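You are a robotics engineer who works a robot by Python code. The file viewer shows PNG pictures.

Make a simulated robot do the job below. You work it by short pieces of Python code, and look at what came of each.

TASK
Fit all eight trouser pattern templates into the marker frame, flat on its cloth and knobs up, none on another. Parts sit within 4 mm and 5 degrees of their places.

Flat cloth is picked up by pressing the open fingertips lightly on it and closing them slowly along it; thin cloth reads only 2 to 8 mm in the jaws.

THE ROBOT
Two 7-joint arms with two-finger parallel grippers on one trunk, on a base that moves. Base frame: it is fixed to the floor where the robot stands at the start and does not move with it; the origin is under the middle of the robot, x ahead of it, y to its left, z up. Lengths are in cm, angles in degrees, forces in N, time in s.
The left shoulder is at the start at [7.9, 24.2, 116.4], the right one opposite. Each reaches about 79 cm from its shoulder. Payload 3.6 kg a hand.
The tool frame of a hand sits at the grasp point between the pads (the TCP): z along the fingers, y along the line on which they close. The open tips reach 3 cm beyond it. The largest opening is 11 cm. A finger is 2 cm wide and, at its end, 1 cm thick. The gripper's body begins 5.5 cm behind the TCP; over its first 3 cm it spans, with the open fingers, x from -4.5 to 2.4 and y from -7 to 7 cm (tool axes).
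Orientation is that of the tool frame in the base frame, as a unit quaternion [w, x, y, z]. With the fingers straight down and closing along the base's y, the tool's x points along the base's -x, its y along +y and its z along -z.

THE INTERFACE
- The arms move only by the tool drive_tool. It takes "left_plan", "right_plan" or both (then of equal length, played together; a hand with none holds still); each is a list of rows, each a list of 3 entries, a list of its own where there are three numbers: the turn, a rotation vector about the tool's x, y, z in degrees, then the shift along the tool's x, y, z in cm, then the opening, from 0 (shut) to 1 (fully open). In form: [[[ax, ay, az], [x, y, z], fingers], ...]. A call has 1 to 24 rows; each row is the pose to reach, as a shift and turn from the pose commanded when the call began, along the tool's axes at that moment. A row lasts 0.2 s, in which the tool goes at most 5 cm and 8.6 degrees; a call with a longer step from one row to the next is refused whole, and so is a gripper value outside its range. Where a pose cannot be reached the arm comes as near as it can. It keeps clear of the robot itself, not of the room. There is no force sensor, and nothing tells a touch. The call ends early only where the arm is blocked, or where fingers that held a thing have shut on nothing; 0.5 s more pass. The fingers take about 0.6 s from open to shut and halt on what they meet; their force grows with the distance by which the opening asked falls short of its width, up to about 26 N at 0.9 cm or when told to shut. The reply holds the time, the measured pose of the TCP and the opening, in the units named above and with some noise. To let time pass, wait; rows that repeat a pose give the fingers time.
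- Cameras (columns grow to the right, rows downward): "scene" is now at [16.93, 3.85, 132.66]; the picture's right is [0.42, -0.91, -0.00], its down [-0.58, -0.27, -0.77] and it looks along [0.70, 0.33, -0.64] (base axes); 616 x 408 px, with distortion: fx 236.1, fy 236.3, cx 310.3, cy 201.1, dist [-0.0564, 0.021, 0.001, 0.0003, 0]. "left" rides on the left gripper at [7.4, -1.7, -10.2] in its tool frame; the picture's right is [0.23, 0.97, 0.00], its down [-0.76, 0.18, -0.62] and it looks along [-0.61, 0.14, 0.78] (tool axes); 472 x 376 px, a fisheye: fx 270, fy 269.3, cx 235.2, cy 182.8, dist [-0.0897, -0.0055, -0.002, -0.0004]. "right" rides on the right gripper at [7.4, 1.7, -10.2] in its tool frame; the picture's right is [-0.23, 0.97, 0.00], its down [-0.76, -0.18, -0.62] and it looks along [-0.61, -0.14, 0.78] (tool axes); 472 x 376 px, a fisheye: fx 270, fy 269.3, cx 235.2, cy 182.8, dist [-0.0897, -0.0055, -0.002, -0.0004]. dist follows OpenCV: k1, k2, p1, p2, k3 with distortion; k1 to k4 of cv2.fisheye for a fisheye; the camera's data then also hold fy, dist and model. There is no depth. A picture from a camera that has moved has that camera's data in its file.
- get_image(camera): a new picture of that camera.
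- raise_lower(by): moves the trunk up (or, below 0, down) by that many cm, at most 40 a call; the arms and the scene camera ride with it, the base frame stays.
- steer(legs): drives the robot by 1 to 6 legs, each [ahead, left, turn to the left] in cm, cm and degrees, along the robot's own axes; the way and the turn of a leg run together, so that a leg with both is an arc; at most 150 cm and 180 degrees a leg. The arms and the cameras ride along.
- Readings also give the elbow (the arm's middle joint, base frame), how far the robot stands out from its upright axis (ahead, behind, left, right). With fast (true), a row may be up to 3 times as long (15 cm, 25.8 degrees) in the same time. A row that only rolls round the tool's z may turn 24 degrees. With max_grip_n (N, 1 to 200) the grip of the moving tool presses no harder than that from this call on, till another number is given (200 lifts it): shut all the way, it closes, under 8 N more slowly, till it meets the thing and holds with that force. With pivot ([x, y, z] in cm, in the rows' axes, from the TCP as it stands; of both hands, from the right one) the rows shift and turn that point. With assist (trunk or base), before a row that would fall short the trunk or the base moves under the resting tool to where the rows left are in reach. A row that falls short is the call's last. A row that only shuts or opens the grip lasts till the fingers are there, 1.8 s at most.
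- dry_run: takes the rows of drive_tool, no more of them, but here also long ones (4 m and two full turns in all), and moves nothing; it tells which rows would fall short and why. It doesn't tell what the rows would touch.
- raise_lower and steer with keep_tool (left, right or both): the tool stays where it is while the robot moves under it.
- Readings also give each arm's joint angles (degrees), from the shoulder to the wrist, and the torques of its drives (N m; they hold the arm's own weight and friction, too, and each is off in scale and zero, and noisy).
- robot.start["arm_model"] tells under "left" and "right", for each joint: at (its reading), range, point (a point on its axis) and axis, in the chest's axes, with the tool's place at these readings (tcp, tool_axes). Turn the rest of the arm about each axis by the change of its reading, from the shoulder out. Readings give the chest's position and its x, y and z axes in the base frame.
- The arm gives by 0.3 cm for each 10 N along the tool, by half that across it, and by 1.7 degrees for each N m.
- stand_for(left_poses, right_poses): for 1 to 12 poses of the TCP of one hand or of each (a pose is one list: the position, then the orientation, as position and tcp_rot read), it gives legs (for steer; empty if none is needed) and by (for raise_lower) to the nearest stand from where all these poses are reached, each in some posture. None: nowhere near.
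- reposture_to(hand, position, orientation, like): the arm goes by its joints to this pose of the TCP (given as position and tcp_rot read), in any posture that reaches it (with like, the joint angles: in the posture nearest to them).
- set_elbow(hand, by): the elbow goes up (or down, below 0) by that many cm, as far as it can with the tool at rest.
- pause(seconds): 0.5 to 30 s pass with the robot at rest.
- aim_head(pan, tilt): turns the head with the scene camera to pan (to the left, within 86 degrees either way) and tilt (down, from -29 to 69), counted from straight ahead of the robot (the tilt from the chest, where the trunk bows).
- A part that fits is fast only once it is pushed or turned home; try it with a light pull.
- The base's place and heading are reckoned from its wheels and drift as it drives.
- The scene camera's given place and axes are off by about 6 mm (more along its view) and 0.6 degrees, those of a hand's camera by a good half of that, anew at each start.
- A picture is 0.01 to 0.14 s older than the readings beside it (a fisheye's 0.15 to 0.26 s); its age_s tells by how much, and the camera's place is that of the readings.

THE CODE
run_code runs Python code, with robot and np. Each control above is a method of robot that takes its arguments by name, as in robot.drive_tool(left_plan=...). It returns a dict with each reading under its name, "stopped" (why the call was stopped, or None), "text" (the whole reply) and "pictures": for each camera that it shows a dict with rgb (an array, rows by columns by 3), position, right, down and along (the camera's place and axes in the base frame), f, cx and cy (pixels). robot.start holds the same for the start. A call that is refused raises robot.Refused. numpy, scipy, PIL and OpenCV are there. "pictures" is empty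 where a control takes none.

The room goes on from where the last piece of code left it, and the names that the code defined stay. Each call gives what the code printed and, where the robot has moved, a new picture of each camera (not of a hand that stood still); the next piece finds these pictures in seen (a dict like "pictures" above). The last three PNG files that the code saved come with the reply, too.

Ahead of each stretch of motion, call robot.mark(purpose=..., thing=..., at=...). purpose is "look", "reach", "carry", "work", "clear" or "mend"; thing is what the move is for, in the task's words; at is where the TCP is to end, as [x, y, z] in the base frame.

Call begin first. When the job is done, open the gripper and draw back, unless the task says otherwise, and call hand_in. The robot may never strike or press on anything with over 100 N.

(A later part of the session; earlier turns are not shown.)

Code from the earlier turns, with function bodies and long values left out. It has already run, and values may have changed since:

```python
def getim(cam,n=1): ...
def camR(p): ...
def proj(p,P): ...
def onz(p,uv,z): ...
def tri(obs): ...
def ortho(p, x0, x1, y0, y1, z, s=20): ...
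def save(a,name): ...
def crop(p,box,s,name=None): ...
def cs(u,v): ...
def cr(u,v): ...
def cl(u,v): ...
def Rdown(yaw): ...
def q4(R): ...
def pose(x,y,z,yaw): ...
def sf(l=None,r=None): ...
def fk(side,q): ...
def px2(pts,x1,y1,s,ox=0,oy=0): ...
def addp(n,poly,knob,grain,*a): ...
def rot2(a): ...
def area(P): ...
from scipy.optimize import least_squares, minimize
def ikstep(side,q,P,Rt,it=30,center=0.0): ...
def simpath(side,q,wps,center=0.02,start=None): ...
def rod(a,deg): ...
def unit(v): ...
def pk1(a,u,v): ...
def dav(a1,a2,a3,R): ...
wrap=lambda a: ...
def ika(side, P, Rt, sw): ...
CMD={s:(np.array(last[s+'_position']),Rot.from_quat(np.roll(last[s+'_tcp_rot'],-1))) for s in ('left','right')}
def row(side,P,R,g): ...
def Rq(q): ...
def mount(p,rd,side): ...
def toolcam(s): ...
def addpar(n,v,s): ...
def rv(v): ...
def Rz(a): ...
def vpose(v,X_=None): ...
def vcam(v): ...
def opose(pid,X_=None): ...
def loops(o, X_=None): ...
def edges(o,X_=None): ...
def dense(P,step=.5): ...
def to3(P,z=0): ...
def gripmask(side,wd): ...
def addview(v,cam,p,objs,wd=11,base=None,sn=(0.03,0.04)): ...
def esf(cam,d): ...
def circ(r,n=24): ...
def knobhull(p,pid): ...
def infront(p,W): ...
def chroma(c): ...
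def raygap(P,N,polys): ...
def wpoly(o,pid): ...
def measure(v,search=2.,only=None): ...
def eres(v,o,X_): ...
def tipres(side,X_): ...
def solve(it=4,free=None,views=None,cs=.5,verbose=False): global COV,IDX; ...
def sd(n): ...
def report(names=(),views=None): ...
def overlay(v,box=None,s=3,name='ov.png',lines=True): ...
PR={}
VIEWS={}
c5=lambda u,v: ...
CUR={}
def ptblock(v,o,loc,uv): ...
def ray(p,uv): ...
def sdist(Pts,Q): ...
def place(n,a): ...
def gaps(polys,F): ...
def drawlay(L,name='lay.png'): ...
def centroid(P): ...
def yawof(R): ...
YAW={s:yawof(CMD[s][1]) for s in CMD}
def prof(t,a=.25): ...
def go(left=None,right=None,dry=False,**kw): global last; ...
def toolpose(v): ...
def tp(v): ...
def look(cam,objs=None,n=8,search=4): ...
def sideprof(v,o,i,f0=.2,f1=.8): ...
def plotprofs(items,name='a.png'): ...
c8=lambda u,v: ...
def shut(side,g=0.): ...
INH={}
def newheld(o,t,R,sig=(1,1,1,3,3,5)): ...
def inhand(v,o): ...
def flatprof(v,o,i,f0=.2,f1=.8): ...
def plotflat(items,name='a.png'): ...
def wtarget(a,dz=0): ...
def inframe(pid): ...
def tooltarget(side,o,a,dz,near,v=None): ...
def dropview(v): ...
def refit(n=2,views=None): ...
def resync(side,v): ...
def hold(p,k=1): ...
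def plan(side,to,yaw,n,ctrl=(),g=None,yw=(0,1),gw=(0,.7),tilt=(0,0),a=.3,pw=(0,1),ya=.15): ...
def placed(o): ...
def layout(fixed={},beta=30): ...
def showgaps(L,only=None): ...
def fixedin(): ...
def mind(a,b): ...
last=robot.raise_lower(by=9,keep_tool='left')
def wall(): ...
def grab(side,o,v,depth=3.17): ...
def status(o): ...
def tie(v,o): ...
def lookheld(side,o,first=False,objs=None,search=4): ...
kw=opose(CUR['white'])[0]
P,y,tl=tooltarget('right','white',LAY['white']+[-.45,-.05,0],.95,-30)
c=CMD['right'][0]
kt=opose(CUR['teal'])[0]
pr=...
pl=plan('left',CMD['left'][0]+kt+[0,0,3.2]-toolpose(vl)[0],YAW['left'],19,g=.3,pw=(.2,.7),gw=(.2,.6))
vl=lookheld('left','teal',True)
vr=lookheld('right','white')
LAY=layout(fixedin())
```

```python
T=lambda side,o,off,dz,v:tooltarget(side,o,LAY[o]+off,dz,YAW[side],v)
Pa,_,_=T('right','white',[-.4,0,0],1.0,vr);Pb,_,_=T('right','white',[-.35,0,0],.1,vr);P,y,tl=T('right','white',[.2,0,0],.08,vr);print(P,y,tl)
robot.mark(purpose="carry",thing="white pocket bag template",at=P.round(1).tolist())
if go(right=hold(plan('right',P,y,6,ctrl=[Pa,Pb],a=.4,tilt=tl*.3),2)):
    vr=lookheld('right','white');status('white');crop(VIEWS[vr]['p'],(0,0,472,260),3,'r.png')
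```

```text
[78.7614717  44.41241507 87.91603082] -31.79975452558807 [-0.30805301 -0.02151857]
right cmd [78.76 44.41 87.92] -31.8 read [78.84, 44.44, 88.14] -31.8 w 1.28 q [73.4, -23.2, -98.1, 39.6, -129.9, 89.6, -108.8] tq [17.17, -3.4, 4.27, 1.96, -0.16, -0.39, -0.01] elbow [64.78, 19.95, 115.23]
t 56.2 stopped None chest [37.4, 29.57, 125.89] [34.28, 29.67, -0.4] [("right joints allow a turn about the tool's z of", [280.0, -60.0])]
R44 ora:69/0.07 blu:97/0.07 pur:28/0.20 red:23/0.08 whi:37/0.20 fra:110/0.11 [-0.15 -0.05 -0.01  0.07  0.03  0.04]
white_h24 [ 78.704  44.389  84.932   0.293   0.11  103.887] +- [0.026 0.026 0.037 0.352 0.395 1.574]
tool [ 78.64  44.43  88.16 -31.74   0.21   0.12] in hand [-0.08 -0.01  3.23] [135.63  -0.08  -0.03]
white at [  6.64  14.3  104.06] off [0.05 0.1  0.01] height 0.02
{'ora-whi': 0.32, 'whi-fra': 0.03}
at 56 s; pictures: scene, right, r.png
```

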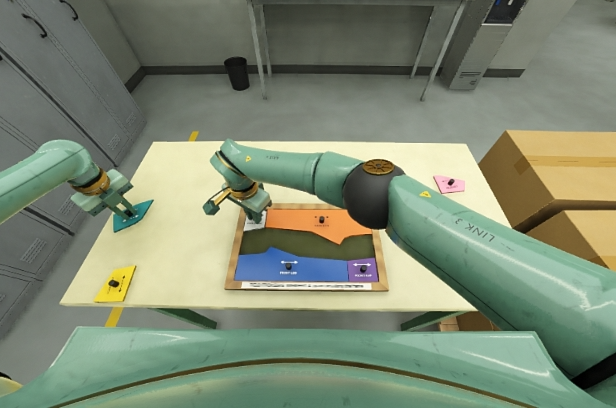

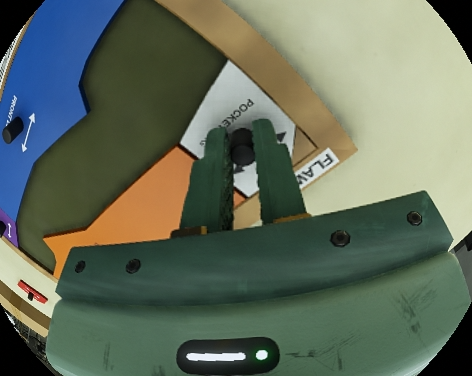

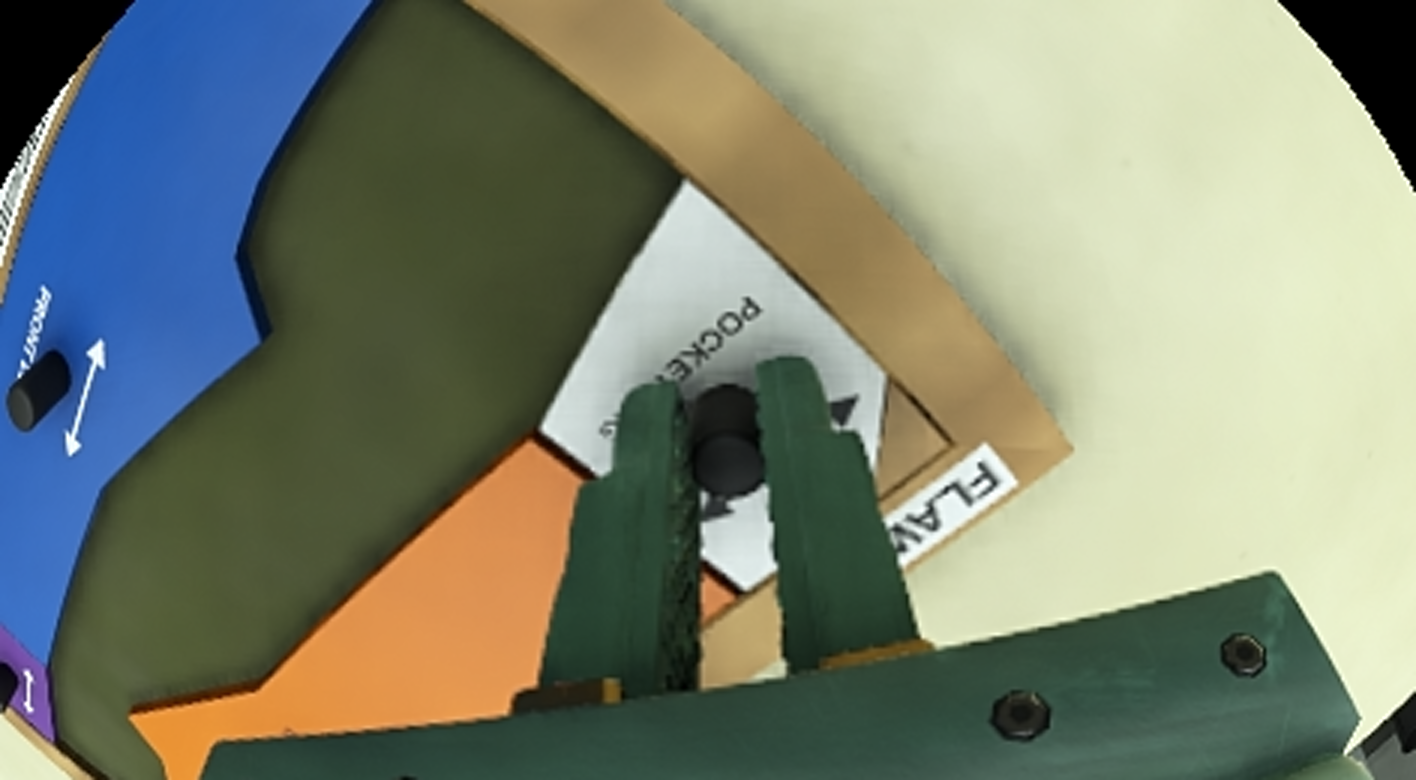

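```python
robot.mark(purpose="clear",thing="white pocket bag template",at=[78.7,44.4,88.1])
go(right=shut('right',.28));placed('white')
def bestgap(o,fb=.05):
    L=fixedin();L.pop(o,None);ps={n:place(n,L[n]) for n in L};F=wall()
    def g(x):
        Q=place(o,x*[1,1,10]);return np.concatenate([-sdist(Q,F)+fb]+[np.r_[sdist(Q,p),sdist(p,Q)] for p in ps.values()])
    x0=LAY[o]/[1,1,10];x=least_squares(lambda x:np.r_[np.exp(-25*(np.clip(g(x),-.3,2)-.2)),.6*(x-x0)],x0).x*[1,1,10]
    L[o]=x;showgaps(L,o);return x-LAY[o]
LAY=layout(fixedin());off=bestgap('teal');print(off)
P,y,tl=tooltarget('left','teal',LAY['teal']+off,.85,30);print(P,y,tl)
c=CMD['left'][0];cr_=CMD['right'][0];kr=opose(CUR['red'])[0]
pl=hold(plan('left',P,y,22,ctrl=[c+[0,0,9],c*.85+P*.15+[0,0,4.5],c*.2+P*.8+[0,0,4],P+[0,0,4.5],P+[0,0,3.5]],yw=(.02,.95),ya=.1,a=.3),2)
pr=plan('right',kr+[0,0,11],-25,22,ctrl=[cr_+[0,0,10],cr_+[0,-2,8],(76,15,97)],g=.55,gw=(.3,.7),pw=(0,.85),yw=(.2,.8))
print(mind(pl,pr),np.array([a[0] for a in pr[:5]]).round(1),np.array([a[0] for a in pl[-10:]]).round(1))
robot.mark(purpose="carry",thing="teal cargo pocket template",at=P.round(1).tolist())
if mind(pl,pr)>22 and go(left=pl,right=pr) and not last['stopped']:
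    vl=lookheld('left','teal');vr=look('right');status('teal')
    save(np.vstack([overlay(vl,name=None),overlay(vr,name=None)]),'ov.png')
```

```text
right cmd [78.76 44.41 87.92] -31.8 read [78.75, 44.29, 88.06] -31.8 w 3.08 q [73.3, -23.4, -98.1, 39.0, -129.8, 89.5, -109.1] tq [15.84, -3.57, 4.22, 2.19, 0.01, 0.0, -0.01] elbow [64.76, 20.31, 115.04]
t 56.8 stopped None chest [37.42, 29.57, 125.89] [34.28, 29.67, -0.4] [("right joints allow a turn about the tool's z of", [280.0, -60.0])]
{'ora-tea': 0.11, 'blu-tea': 0.16, 'pur-tea': 0.12, 'tea-fra': 0.06}
[ 0.00495353  0.00621618 -0.11640311]
[70.45811006 17.78335886 88.95637437] 31.217953643994292 [-0.15476574  0.03986161]
26.5 [[78.8 44.4 88.3]
 [78.8 44.4 89.5]
 [78.7 44.2 91.5]
 [78.6 42.8 93.9]
 [78.3 39.6 95.4]] [[72.6 32.1 92.8]
 [72.  27.8 92.7]
 [71.4 24.2 92.5]
 [71.  21.2 92.1]
 [70.6 19.  91.5]
 [70.5 17.9 90.3]
 [70.5 17.8 89.3]
 [70.5 17.8 89. ]
 [70.5 17.8 89. ]
 [70.5 17.8 89. ]]
left cmd [70.46 17.78 88.96] 31.22 read [70.54, 17.83, 88.93] 31.1 w 1.26 q [65.0, -8.1, -89.2, 77.3, 93.7, -106.9, 150.9] tq [16.48, -3.31, 5.78, 1.69, 0.02, -0.03, 0.05] elbow [65.69, 46.06, 110.29]
right cmd [71.63 -8.74 95.49] -25.0 read [71.75, -8.69, 95.6] -24.96 w 5.92 q [88.0, 76.5, -103.2, 115.8, -125.8, 86.3, -139.2] tq [10.52, 1.71, 6.6, 1.88, 0.02, 0.04, 0.0] elbow [49.21, -24.3, 123.66]
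t 61.7 stopped None chest [37.54, 29.55, 125.75] [34.28, 29.66, -0.4] [("left joints allow a turn about the tool's z of", [320.0, -20.0]), ("right joints allow a turn about the tool's z of", [320.0, -30.0])]
L45 ora:16/0.02 blu:149/0.25 tea:58/0.21 yel:31/0.26 pur:65/0.18 fra:171/0.11 [-0.11 -0.03 -0.03 -0.09  0.17 -0.06]
teal_h26 [ 70.485  17.856  85.753  -0.38    0.473 152.456] +- [0.029 0.029 0.045 0.32  0.348 1.438]
tool [70.45 17.83 88.99 31.08 -0.19  0.28] in hand [-0.06 -0.    3.24] [121.38  -0.08   0.26]
teal at [ -1.5  -12.26 152.63] off [-0.    0.08 -0.41] height 0.84
{'ora-tea': 0.05, 'blu-tea': 0.19, 'pur-tea': 0.1, 'tea-fra': 0.15}
at 62 s; pictures: scene, right, left, ov.png
```

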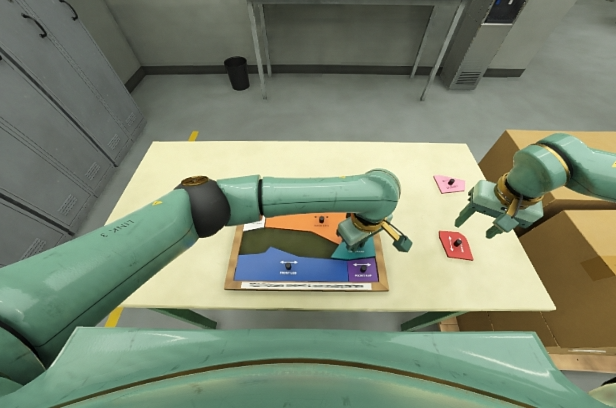

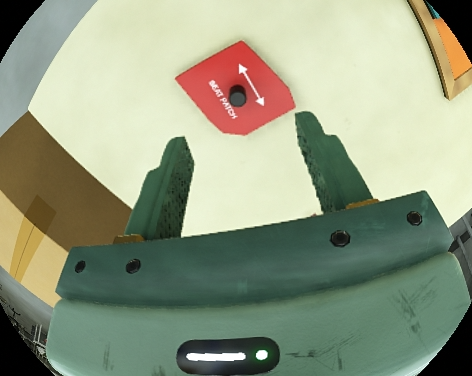

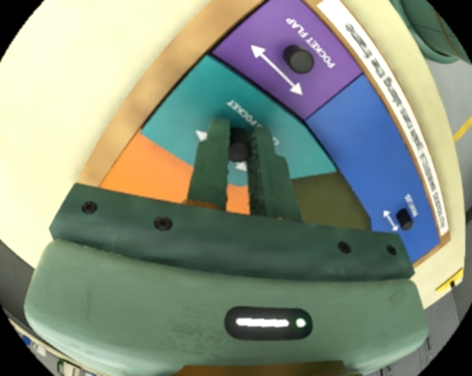

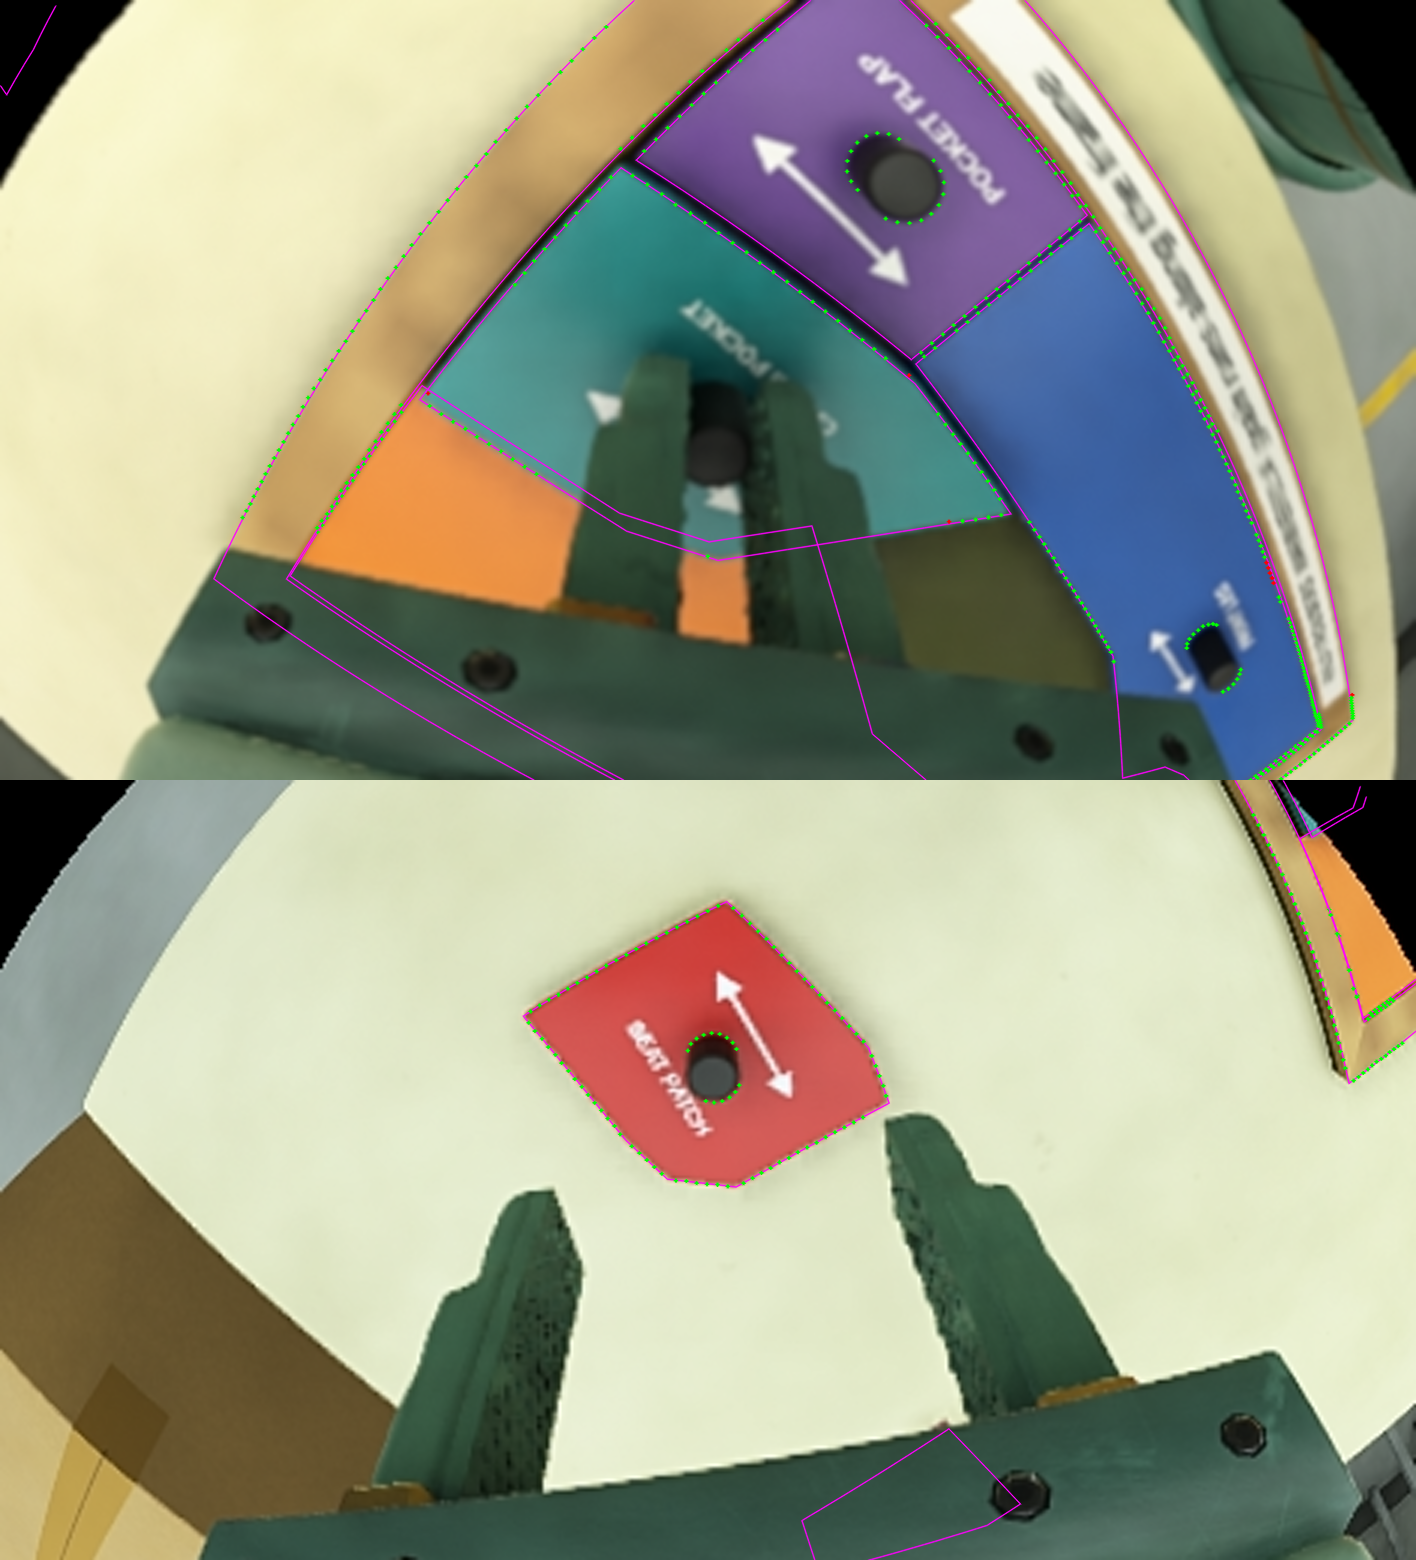

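```python
LAY=layout(fixedin());off=bestgap('teal');status('teal');INH['teal']=inhand(vl,'teal')
def vgaps(o,a):
    L=fixedin();Q=place(o,a)
    for n in L:
        d=sdist(Q,place(n,L[n]));e=sdist(place(n,L[n]),Q)
        if min(d.min(),e.min())<.7: print(n,{i:round(float(x),2) for i,x in enumerate(d) if x<.7},{i:round(float(x),2) for i,x in enumerate(e) if x<.7})
    print('wall',{i:round(float(x),2) for i,x in enumerate(-sdist(Q,wall())) if x<.7})
vgaps('teal',LAY['teal']+off)
Pa,_,_=T('left','teal',off+[0,-.02,0],.8,vl);P,y,tl=T('left','teal',off+[0,-.02,0],.25,vl);print(P,y,tl)
if go(left=hold(plan('left',P,y,4,ctrl=[Pa],a=.4,yw=(0,.5),tilt=tl*.3),2)):
    vl=lookheld('left','teal');status('teal');crop(VIEWS[vl]['p'],(0,0,472,260),3,'l.png')
```

```text
{'ora-tea': 0.11, 'blu-tea': 0.17, 'pur-tea': 0.12, 'tea-fra': 0.06}
teal at [ -1.5  -12.26 152.63] off [-0.    0.08 -0.42] height 0.84
{'ora-tea': 0.05, 'blu-tea': 0.19, 'pur-tea': 0.1, 'tea-fra': 0.15}
orange {3: 0.11, 4: 0.19, 5: 0.19} {2: 0.2, 3: 0.22, 4: 0.19, 5: 0.13}
blue {1: 0.28, 2: 0.17} {7: 0.19}
purple {0: 0.28, 1: 0.16} {2: 0.17, 3: 0.12}
wall {0: 0.06, 5: 0.1}
[70.43813831 17.66549809 88.36606536] 31.511201335229316 [ 0.38166286 -0.46825864]
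left cmd [70.44 17.67 88.37] 31.51 read [70.42, 17.69, 88.39] 31.58 w 1.26 q [64.5, -8.7, -89.9, 76.3, 92.7, -106.6, 151.1] tq [16.26, -3.7, 5.7, 1.7, -0.04, 0.01, 0.07] elbow [65.72, 45.99, 110.07]
t 63.0 stopped None chest [37.54, 29.56, 125.75] [34.28, 29.67, -0.4] [("left joints allow a turn about the tool's z of", [320.0, -20.0])]
L47 ora:27/0.14 blu:155/0.20 tea:63/0.16 yel:26/0.16 pur:87/0.29 fra:190/0.10 [ 0.07  0.16  0.04 -0.07  0.23 -0.07]
teal_h27 [ 70.475  17.835  85.11    0.238  -0.069 153.086] +- [0.028 0.028 0.042 0.322 0.345 1.382]
tool [70.4  17.77 88.36 31.6   0.4  -0.15] in hand [-0.08  0.01  3.25] [121.49  -0.     0.18]
teal at [ -1.51 -12.27 153.27] off [-0.01  0.07  0.21] height 0.2
{'ora-tea': 0.07, 'blu-tea': 0.12, 'pur-tea': 0.15, 'tea-fra': 0.11}
at 63 s; pictures: scene, left, l.png
```

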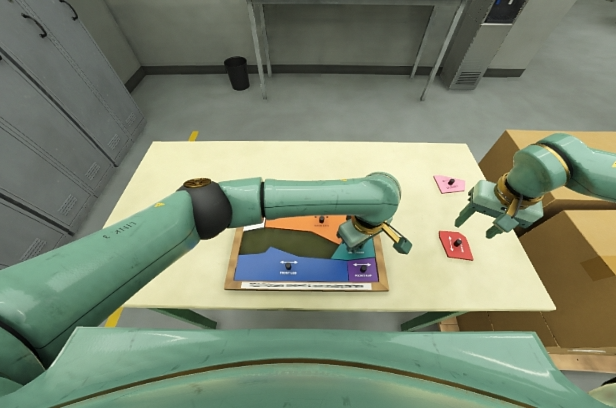

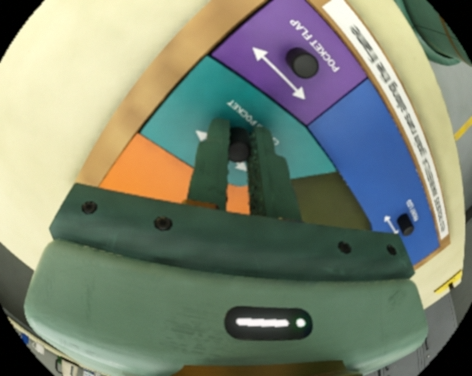

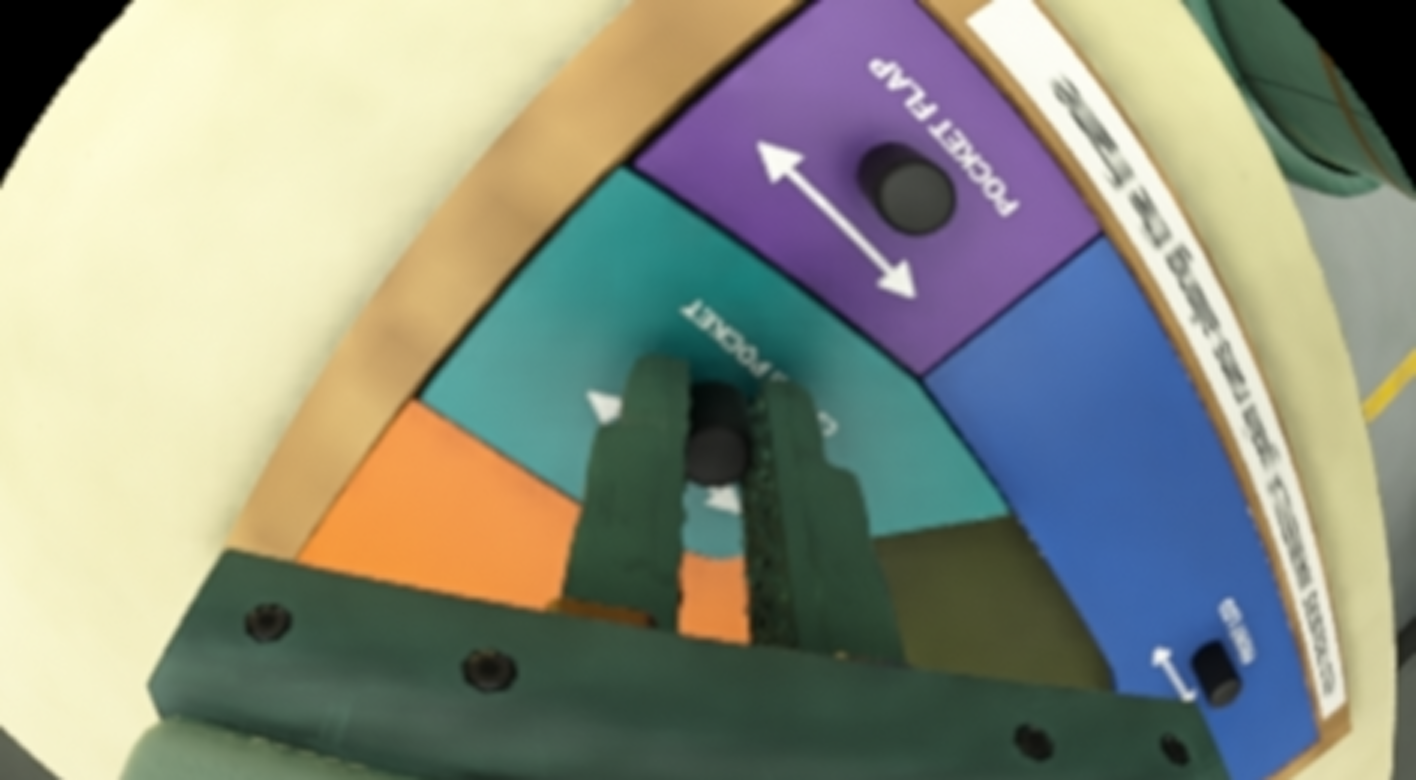

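```python
P=CMD['left'][0]+[0,-.22,-.14];kr=opose(CUR['red'])[0]
pl=plan('left',P,YAW['left']-.2,3,ctrl=[P+[0,0,.1]],a=.4,tilt=tl*.3)
pr=hold(plan('right',CMD['right'][0]+kr+[0,0,3.2]-toolpose(vr)[0],YAW['right'],7,g=.3,a=.4),2)
if go(left=pl,right=pr):
    vl=lookheld('left','teal');vr=look('right');status('teal');print(inhand(vr,'red')[0]);crop(VIEWS[vl]['p'],(0,0,472,260),3,'l.png')
```

```text
left cmd [70.44 17.45 88.23] 31.31 read [70.47, 17.6, 88.16] 31.21 w 1.26 q [64.3, -9.0, -89.8, 75.6, 92.5, -106.3, 150.3] tq [15.52, -5.72, 6.16, 2.13, 0.15, 1.01, 0.16] elbow [65.44, 45.74, 110.07]
right cmd [71.51 -8.91 87.61] -25.0 read [71.58, -8.84, 87.83] -25.07 w 3.34 q [77.7, 71.4, -105.2, 108.2, -127.2, 73.2, -133.7] tq [11.27, 4.2, 6.18, 2.45, -0.04, 0.04, 0.0] elbow [51.09, -23.66, 121.05]
t 64.9 stopped None chest [37.53, 29.53, 125.74] [34.28, 29.67, -0.4] [("left joints allow a turn about the tool's z of", [320.0, -20.0]), ("right joints allow a turn about the tool's z of", [340.0, -40.0])]
L48 ora:26/0.11 blu:158/0.16 tea:62/0.13 yel:28/0.28 pur:87/0.15 fra:191/0.10 [-0.1   0.08  0.1   0.02  0.22  0.05]
teal_h28 [ 70.58   17.753  84.968   0.249  -0.083 152.697] +- [0.027 0.028 0.042 0.316 0.335 1.333]
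tool [70.5  17.68 88.23 31.29  0.37 -0.21] in hand [-0.08  0.01  3.26] [121.41  -0.06   0.16]
teal at [ -1.41 -12.35 152.88] off [ 0.09 -0.01 -0.18] height 0.06
{'ora-tea': 0.08, 'blu-tea': 0.27, 'pur-tea': 0.24, 'tea-fra': 0.05}
[-0.04312972 -0.03377709  3.33020588]
at 65 s; pictures: scene, right, l.png
```

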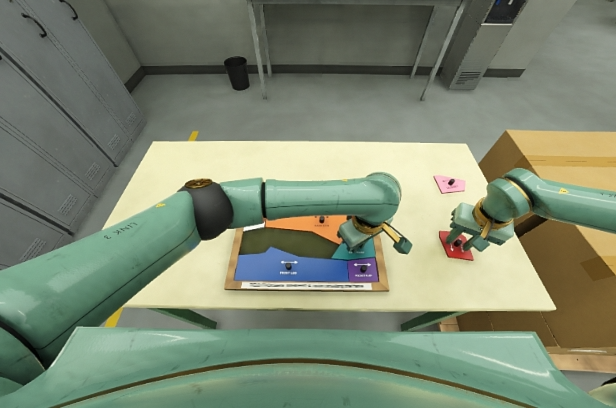

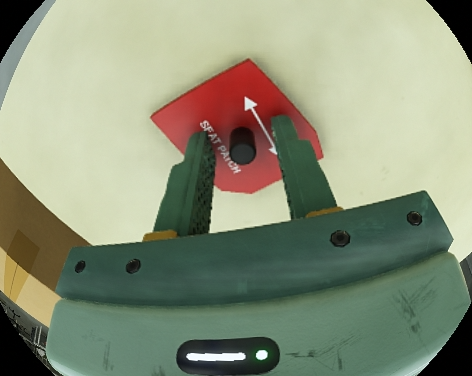

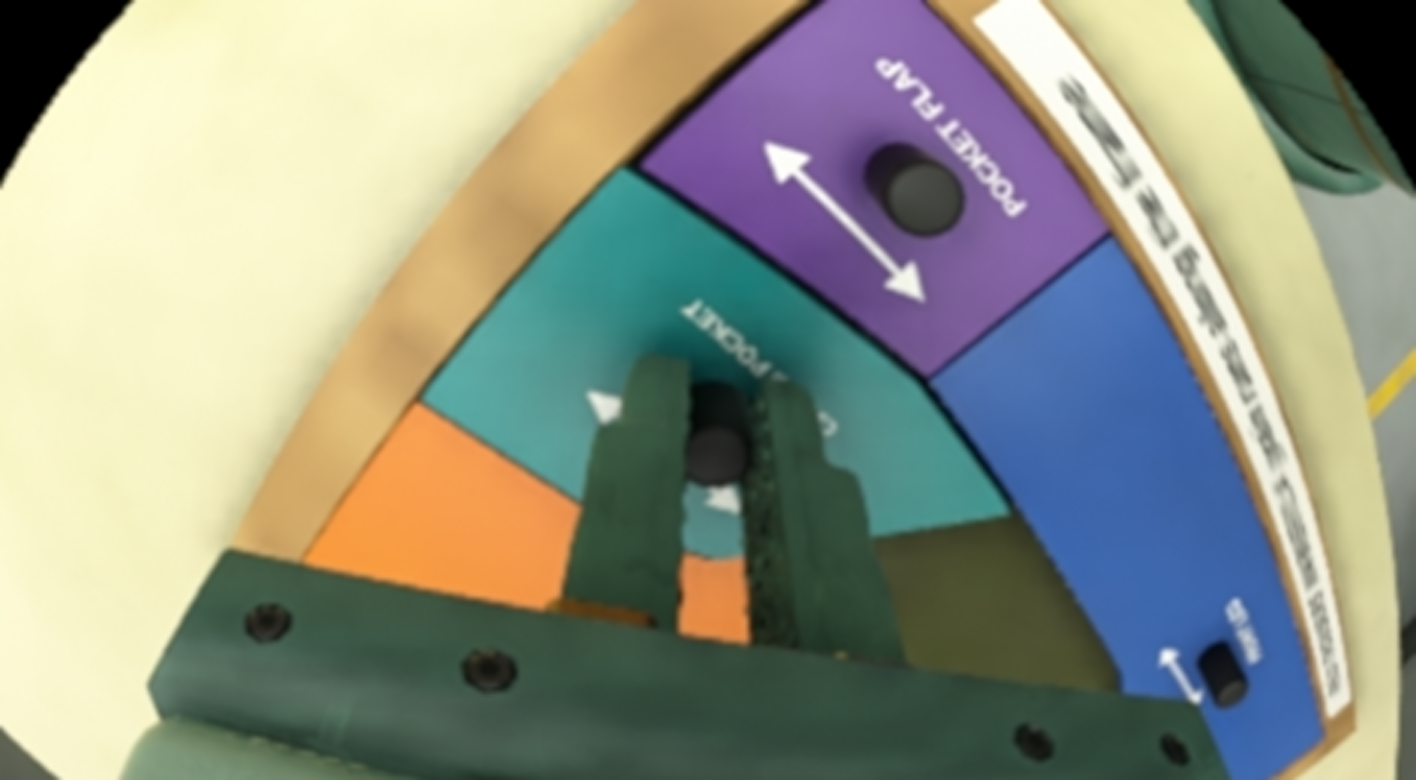

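```python
robot.mark(purpose="reach",thing="red seat patch template",at=CMD['right'][0].round(1).tolist())
go(left=shut('left',.28)*2,right=grab('right','red',vr));placed('teal')
vr=lookheld('right','red',True);vl=look('left');PR['vn_'+vl]=(np.zeros(6),np.array([.3]*6))
LAY=layout(fixedin());showgaps(LAY);off=bestgap('red');print(off,fixedin())
P,y,tl=tooltarget('right','red',LAY['red']+off,.75,-100);print(P,y,tl)
c=CMD['right'][0];cl_=CMD['left'][0];ky=opose(CUR['yellow'])[0]
pr=hold(plan('right',P,y,20,ctrl=[c+[0,0,9],c*.85+P*.15+[0,0,4.5],c*.2+P*.8+[0,0,4],P+[0,0,4.5],P+[0,0,3.5]],yw=(.1,.85),pw=(.03,1),a=.3),2)
pl=plan('left',ky+[0,0,11],-55,20,ctrl=[cl_+[0,0,10],cl_+[0,2,8],(72,58,96)],g=.55,gw=(.3,.7),pw=(0,.95),yw=(.15,.9))
print(mind(pl,pr),np.array([a[0] for a in pl[:5]]).round(1),np.array([a[0] for a in pr[-10:]]).round(1))
robot.mark(purpose="carry",thing="red seat patch template",at=P.round(1).tolist())
if 1<last['right_gripper_width']<1.6 and mind(pl,pr)>22 and go(left=pl,right=pr) and not last['stopped']:
    vr=lookheld('right','red');vl=look('left');status('red')
    save(np.vstack([overlay(vl,name=None),overlay(vr,name=None)]),'ov.png')
```

```text
left cmd [70.44 17.45 88.23] 31.31 read [70.56, 17.42, 88.04] 31.1 w 3.06 q [64.3, -9.3, -89.9, 75.1, 92.4, -106.2, 150.3] tq [15.36, -3.46, 5.63, 1.75, -0.11, 0.08, 0.08] elbow [65.3, 45.68, 110.15]
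right cmd [71.52 -8.96 87.44] -25.0 read [71.7, -8.95, 87.61] -25.07 w 1.24 q [77.5, 71.4, -105.2, 108.0, -127.1, 72.9, -133.8] tq [10.03, 4.08, 5.75, 2.4, 0.17, -0.03, -0.05] elbow [50.95, -23.27, 121.03]
t 65.6 stopped None chest [37.53, 29.49, 125.74] [34.28, 29.66, -0.4] [("left joints allow a turn about the tool's z of", [320.0, -20.0]), ("right joints allow a turn about the tool's z of", [340.0, -40.0])]
R50 red:58/0.14 [ 0.    0.   -0.03 -0.02  0.01  0.  ]
red_h30 [71.563 -8.952 84.486  0.044 -0.016  0.248] +- [0.107 0.107 0.02  0.187 0.179 1.58 ]
tool [ 71.6   -8.95  87.69 -25.03  -0.11   0.21] in hand [ 0.02 -0.01  3.2 ] [25.27 -0.23  0.15]
{'ora-fra': 0.0, 'ora-tea': 0.09, 'ora-yel': 0.17, 'ora-pin': 0.17, 'ora-red': 0.2, 'ora-whi': 0.32, 'blu-fra': 0.05, 'blu-tea': 0.26, 'blu-yel': 0.22, 'blu-pur': 0.15, 'blu-pin': 0.3, 'blu-red': 0.18, 'tea-fra': 0.05, 'tea-pur': 0.22, 'tea-pin': 0.14, 'yel-pin': 0.14, 'yel-red': 0.16, 'pur-fra': 0.03, 'red-fra': 0.07, 'red-whi': 0.21, 'whi-fra': 0.02}
{'ora-red': 0.19, 'blu-red': 0.17, 'whi-red': 0.2, 'red-fra': 0.12}
[ 0.02085776 -0.03445658 -0.27283731] {'orange': array([  6.16977269,  -3.82084237, -17.56498625]), 'blue': array([  -6.73760875,    4.3236252 , -144.23274813]), 'teal': array([ -1.42664099, -12.35542606, 152.8637867 ]), 'purple': array([ -7.24480599, -13.44657125, 163.28031746]), 'white': array([  6.62954736,  14.31089486, 104.06159952])}
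[72.33577804 43.24456214 88.85213363] -106.61458890472721 [0.20557385 0.1853802 ]
26.4 [[70.4 17.4 88.7]
 [70.4 17.5 89.9]
 [70.4 17.8 92. ]
 [70.5 19.6 94.3]
 [70.5 23.2 95.5]] [[72.1 28.1 92.8]
 [72.2 32.3 92.7]
 [72.2 36.2 92.5]
 [72.3 39.5 92.2]
 [72.3 42.  91.6]
 [72.3 43.1 90.3]
 [72.3 43.2 89.2]
 [72.3 43.2 88.9]
 [72.3 43.2 88.9]
 [72.3 43.2 88.9]]
left cmd [60.58 75.45 95.48] -55.0 read [60.73, 75.52, 95.54] -54.77 w 6.09 q [44.9, 102.9, -70.9, 126.6, 98.3, -69.9, -6.7] tq [5.45, 6.32, 5.35, -0.35, -0.05, -0.11, 0.11] elbow [37.57, 84.71, 129.33]
right cmd [72.34 43.24 88.85] -106.61 read [72.32, 43.34, 88.97] -106.26 w 1.24 q [71.3, -13.5, -95.5, 67.4, -141.5, 97.8, -20.1] tq [15.56, -2.9, 6.14, 3.24, -0.01, 0.03, -0.07] elbow [66.2, 15.69, 113.44]
t 70.1 stopped None chest [37.52, 29.53, 125.74] [34.28, 29.67, -0.4] [("left joints allow a turn about the tool's z of", [160.0, -180.0]), ("right joints allow a turn about the tool's z of", [200.0, -160.0])]
R52 ora:42/0.18 blu:29/0.17 red:53/0.39 whi:67/0.13 fra:189/0.08 [ 0.    0.09  0.09 -0.01 -0.14 -0.01]
red_h31 [ 72.28   43.412  85.899   0.058   0.385 -81.127] +- [0.025 0.024 0.034 0.322 0.33  1.508]
tool [  72.24   43.39   89.1  -106.29    0.08    0.01] in hand [0.03 0.03 3.2 ] [25.16  0.03 -0.38]
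red at [  0.21  13.32 -80.98] off [-0.02  0.1  -0.08] height 1.0
{'ora-red': 0.25, 'blu-red': 0.21, 'whi-red': 0.22, 'red-fra': -0.02}
at 70 s; pictures: scene, right, left, ov.png
```

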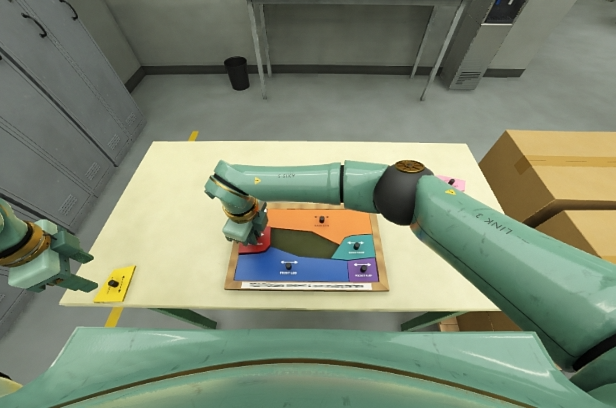

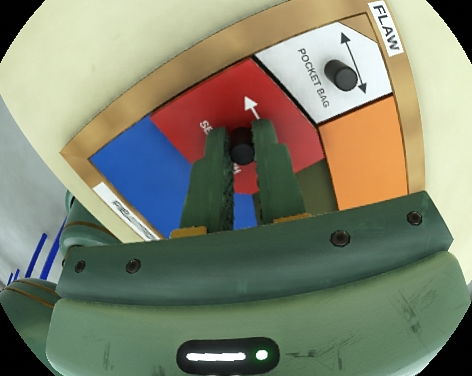

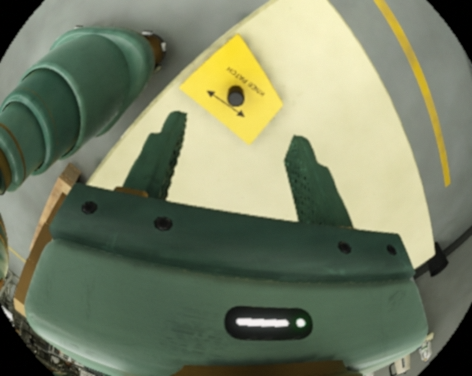

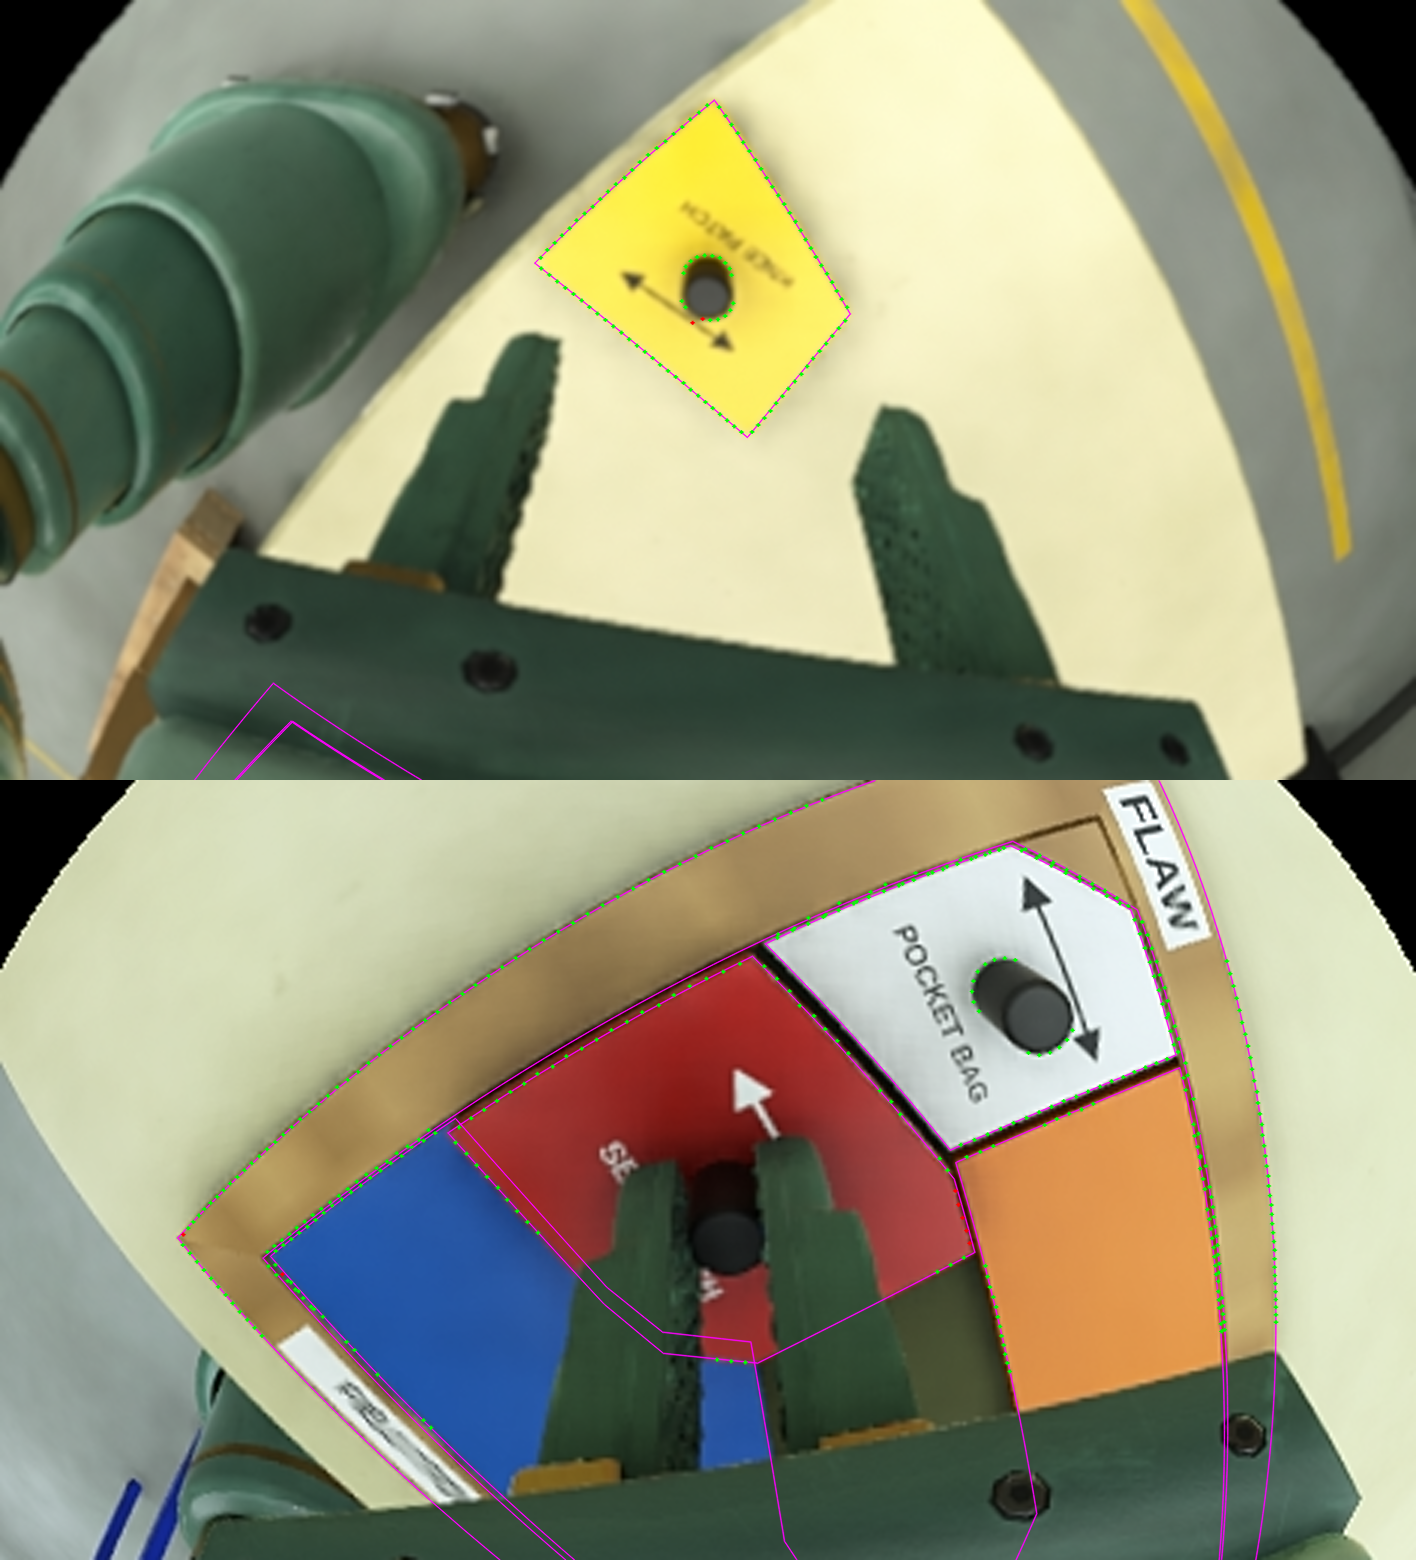

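```python
Pa,_,_=T('right','red',[0,-.05,0],.9,vr);Pb,_,_=T('right','red',[0,-.05,0],.12,vr);P,y,tl=T('right','red',[0,.16,0],.1,vr);print(P,y,tl)
ky=opose(CUR['yellow'])[0]
pl=plan('left',CMD['left'][0]+ky+[0,0,3.2]-toolpose(vl)[0],YAW['left'],7,g=.3,a=.4)
robot.mark(purpose="carry",thing="red seat patch template",at=P.round(1).tolist())
if go(right=hold(plan('right',P,y,6,ctrl=[Pa,Pb],a=.4,tilt=tl*.3),2),left=hold(pl)):
    vr=lookheld('right','red');status('red');vl=look('left');print(inhand(vl,'yellow')[0]);crop(VIEWS[vr]['p'],(0,0,472,260),3,'r.png')
```

```text
[72.33114818 43.30913496 87.95075826] -106.55348128244282 [-0.0583186  -0.38379489]
left cmd [60.49 75.4  87.57] -55.0 read [60.46, 75.37, 87.55] -54.77 w 3.28 q [39.2, 93.9, -76.9, 118.6, 85.4, -60.1, -6.1] tq [5.48, 7.35, 4.4, -0.32, -0.06, -0.21, 0.05] elbow [40.41, 84.84, 125.17]
right cmd [72.33 43.31 87.95] -106.55 read [72.32, 43.31, 88.02] -106.26 w 1.24 q [70.3, -14.1, -96.0, 65.6, -141.6, 96.7, -20.4] tq [14.77, -4.6, 6.58, 3.3, -0.18, -0.52, -0.05] elbow [66.16, 15.81, 112.77]
t 71.8 stopped None chest [37.49, 29.48, 125.75] [34.28, 29.66, -0.4] [("left joints allow a turn about the tool's z of", [160.0, -170.0]), ("right joints allow a turn about the tool's z of", [200.0, -160.0])]
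R54 ora:43/0.13 blu:41/0.13 red:56/0.22 whi:84/0.13 fra:200/0.09 [ 0.04 -0.06  0.05 -0.05 -0.08 -0.08]
red_h32 [ 72.23   43.411  84.886  -0.522  -0.386 -81.134] +- [0.022 0.023 0.033 0.333 0.316 1.442]
tool [  72.26   43.35   88.11 -106.35   -0.06    0.05] in hand [ 0.05 -0.05  3.23] [25.21 -0.52  0.36]
red at [  0.17  13.31 -80.96] off [-0.06  0.09 -0.07] height -0.01
{'ora-red': 0.29, 'blu-red': 0.17, 'whi-red': 0.26, 'red-fra': -0.02}
[0.00078951 0.10584781 3.29578415]
at 72 s; pictures: scene, right, left, r.png
```

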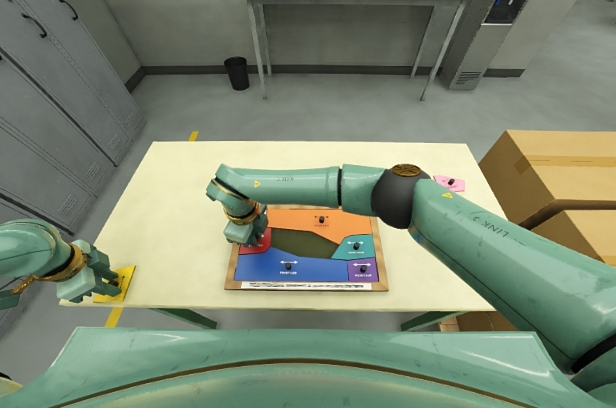

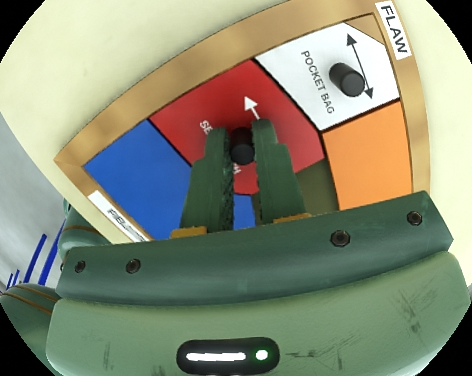

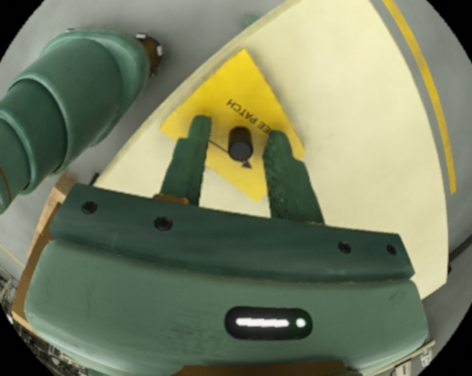

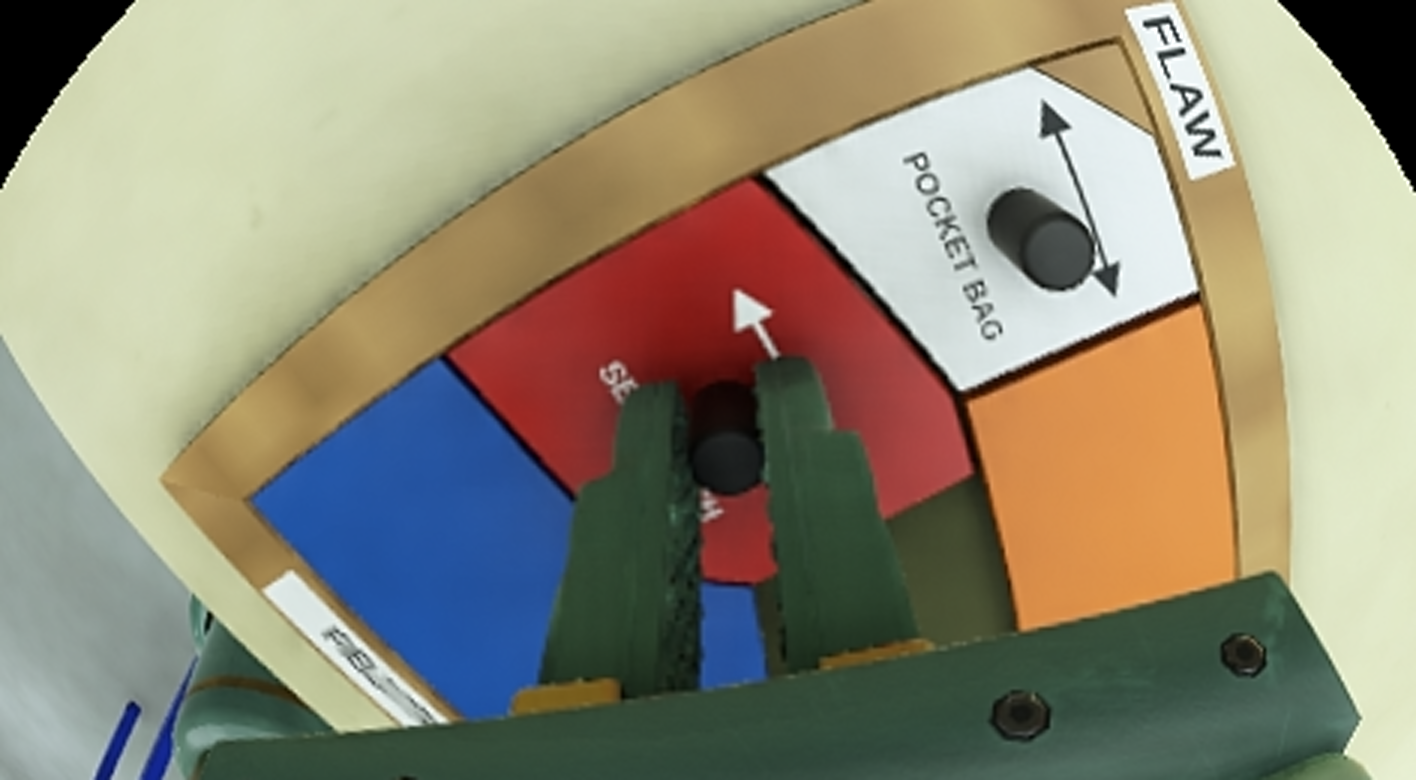

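```python
robot.mark(purpose="reach",thing="yellow knee patch template",at=CMD['left'][0].round(1).tolist())
go(right=shut('right',.28)*2,left=grab('left','yellow',vl));placed('red')
vl=lookheld('left','yellow',True);vr=look('right');PR['vn_'+vr]=(np.zeros(6),np.array([.3]*6))
LAY=layout(fixedin());showgaps(LAY);print(LAY['yellow'],LAY['pink']);off=np.array([-.1,-.55,0]);vgaps('yellow',LAY['yellow']+off)
P,y,tl=tooltarget('left','yellow',LAY['yellow']+off,.85,30);print(P,y,tl)
c=CMD['left'][0];cr_=CMD['right'][0];kp=opose(CUR['pink'])[0]
print(robot.dry_run(right_plan=[row('right',cr_+[0,0,7],Rdown(-100),.3),row('right',kp+[0,0,11],Rdown(-90),.3),row('right',kp+[0,0,2.9],Rdown(-90),.3)])['text'])
pl=hold(plan('left',P,y,19,ctrl=[c+[0,0,9],c*.85+P*.15+[0,0,4.5],c*.2+P*.8+[0,0,4],P+[0,0,4.5],P+[0,0,3.5]],yw=(.1,.85),pw=(.03,1),a=.3),2)
pr=plan('right',kp+[0,0,11],-90,19,ctrl=[cr_+[0,0,10],cr_+[0,-2,8],(84,10,96)],g=.55,gw=(.3,.7),pw=(0,.98),yw=(.2,.9))
print(mind(pl,pr),np.array([a[0] for a in pr[:5]]).round(1),np.array([a[0] for a in pl[-10:]]).round(1))
robot.mark(purpose="carry",thing="yellow knee patch template",at=P.round(1).tolist())
if 1<last['left_gripper_width']<1.6 and mind(pl,pr)>22 and go(left=pl,right=pr) and not last['stopped']:
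    vl=lookheld('left','yellow');vr=look('right');status('yellow')
    save(np.vstack([overlay(vl,name=None),overlay(vr,name=None)]),'ov.png')
```

```text
left cmd [60.58 75.45 87.45] -55.0 read [60.58, 75.48, 87.61] -54.77 w 1.26 q [39.3, 93.8, -76.8, 118.4, 85.7, -60.2, -6.2] tq [5.12, 7.01, 4.16, -0.61, -0.22, -0.23, 0.08] elbow [40.69, 84.82, 125.19]
right cmd [72.33 43.31 87.95] -106.55 read [72.2, 43.49, 87.97] -106.26 w 3.03 q [70.2, -14.3, -96.1, 65.5, -141.7, 96.7, -20.3] tq [15.11, -3.07, 6.1, 2.97, -0.02, -0.03, -0.07] elbow [65.99, 15.96, 112.87]
t 72.5 stopped None chest [37.49, 29.49, 125.74] [34.28, 29.67, -0.4] [("left joints allow a turn about the tool's z of", [160.0, -170.0]), ("right joints allow a turn about the tool's z of", [200.0, -160.0])]
L56 yel:56/0.20 [ 0.   -0.    0.07 -0.02 -0.01 -0.  ]
yellow_h34 [60.469 75.505 84.477  0.014 -0.021  0.512] +- [0.108 0.108 0.02  0.192 0.188 1.714]
tool [ 60.47  75.51  87.71 -54.81  -0.16   0.01] in hand [-0.    0.    3.23] [55.33 -0.03  0.17]
{'ora-fra': 0.0, 'ora-tea': 0.09, 'ora-yel': 0.18, 'ora-pin': 0.19, 'ora-red': 0.27, 'ora-whi': 0.32, 'blu-fra': 0.05, 'blu-tea': 0.26, 'blu-yel': 0.26, 'blu-pur': 0.15, 'blu-pin': 0.28, 'blu-red': 0.2, 'tea-fra': 0.05, 'tea-pur': 0.23, 'tea-pin': 0.16, 'yel-pin': 0.16, 'yel-red': 0.17, 'pur-fra': 0.03, 'red-fra': -0.0, 'red-whi': 0.22, 'whi-fra': 0.05}
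[ 0.6133163   5.28066462 80.84553463] [ -1.00893457  -2.47245396 -11.83577307]
orange {1: 0.23, 2: 0.24} {}
blue {0: 0.35, 3: 0.23} {5: 0.61, 6: 0.35}
wall {}
[72.53799581 34.83446342 88.97679954] 25.35178983588645 [-0.06211213 -0.16536508]
every row is in reach
34.2 [[72.3 43.3 88.4]
 [72.3 43.3 89.8]
 [72.4 42.9 92. ]
 [73.  41.  94.3]
 [74.2 37.3 95.4]] [[68.7 47.8 92.9]
 [69.8 44.2 92.8]
 [70.8 40.8 92.6]
 [71.6 37.9 92.3]
 [72.3 35.8 91.6]
 [72.5 34.9 90.3]
 [72.5 34.8 89.3]
 [72.5 34.8 89. ]
 [72.5 34.8 89. ]
 [72.5 34.8 89. ]]
Traceback (most recent call last):
  File "code56", line 13, in <module>
    if 1<last['left_gripper_width']<1.6 and mind(pl,pr)>22 and go(left=pl,right=pr) and not last['stopped']:
                                                               ~~^^^^^^^^^^^^^^^^^^
  File "code21", line 27, in go
    r=robot.drive_tool(**args,**kw);last=r
Refused: row 7 steps farther than a row can; nothing moved
at 73 s; pictures: scene, right, left
```

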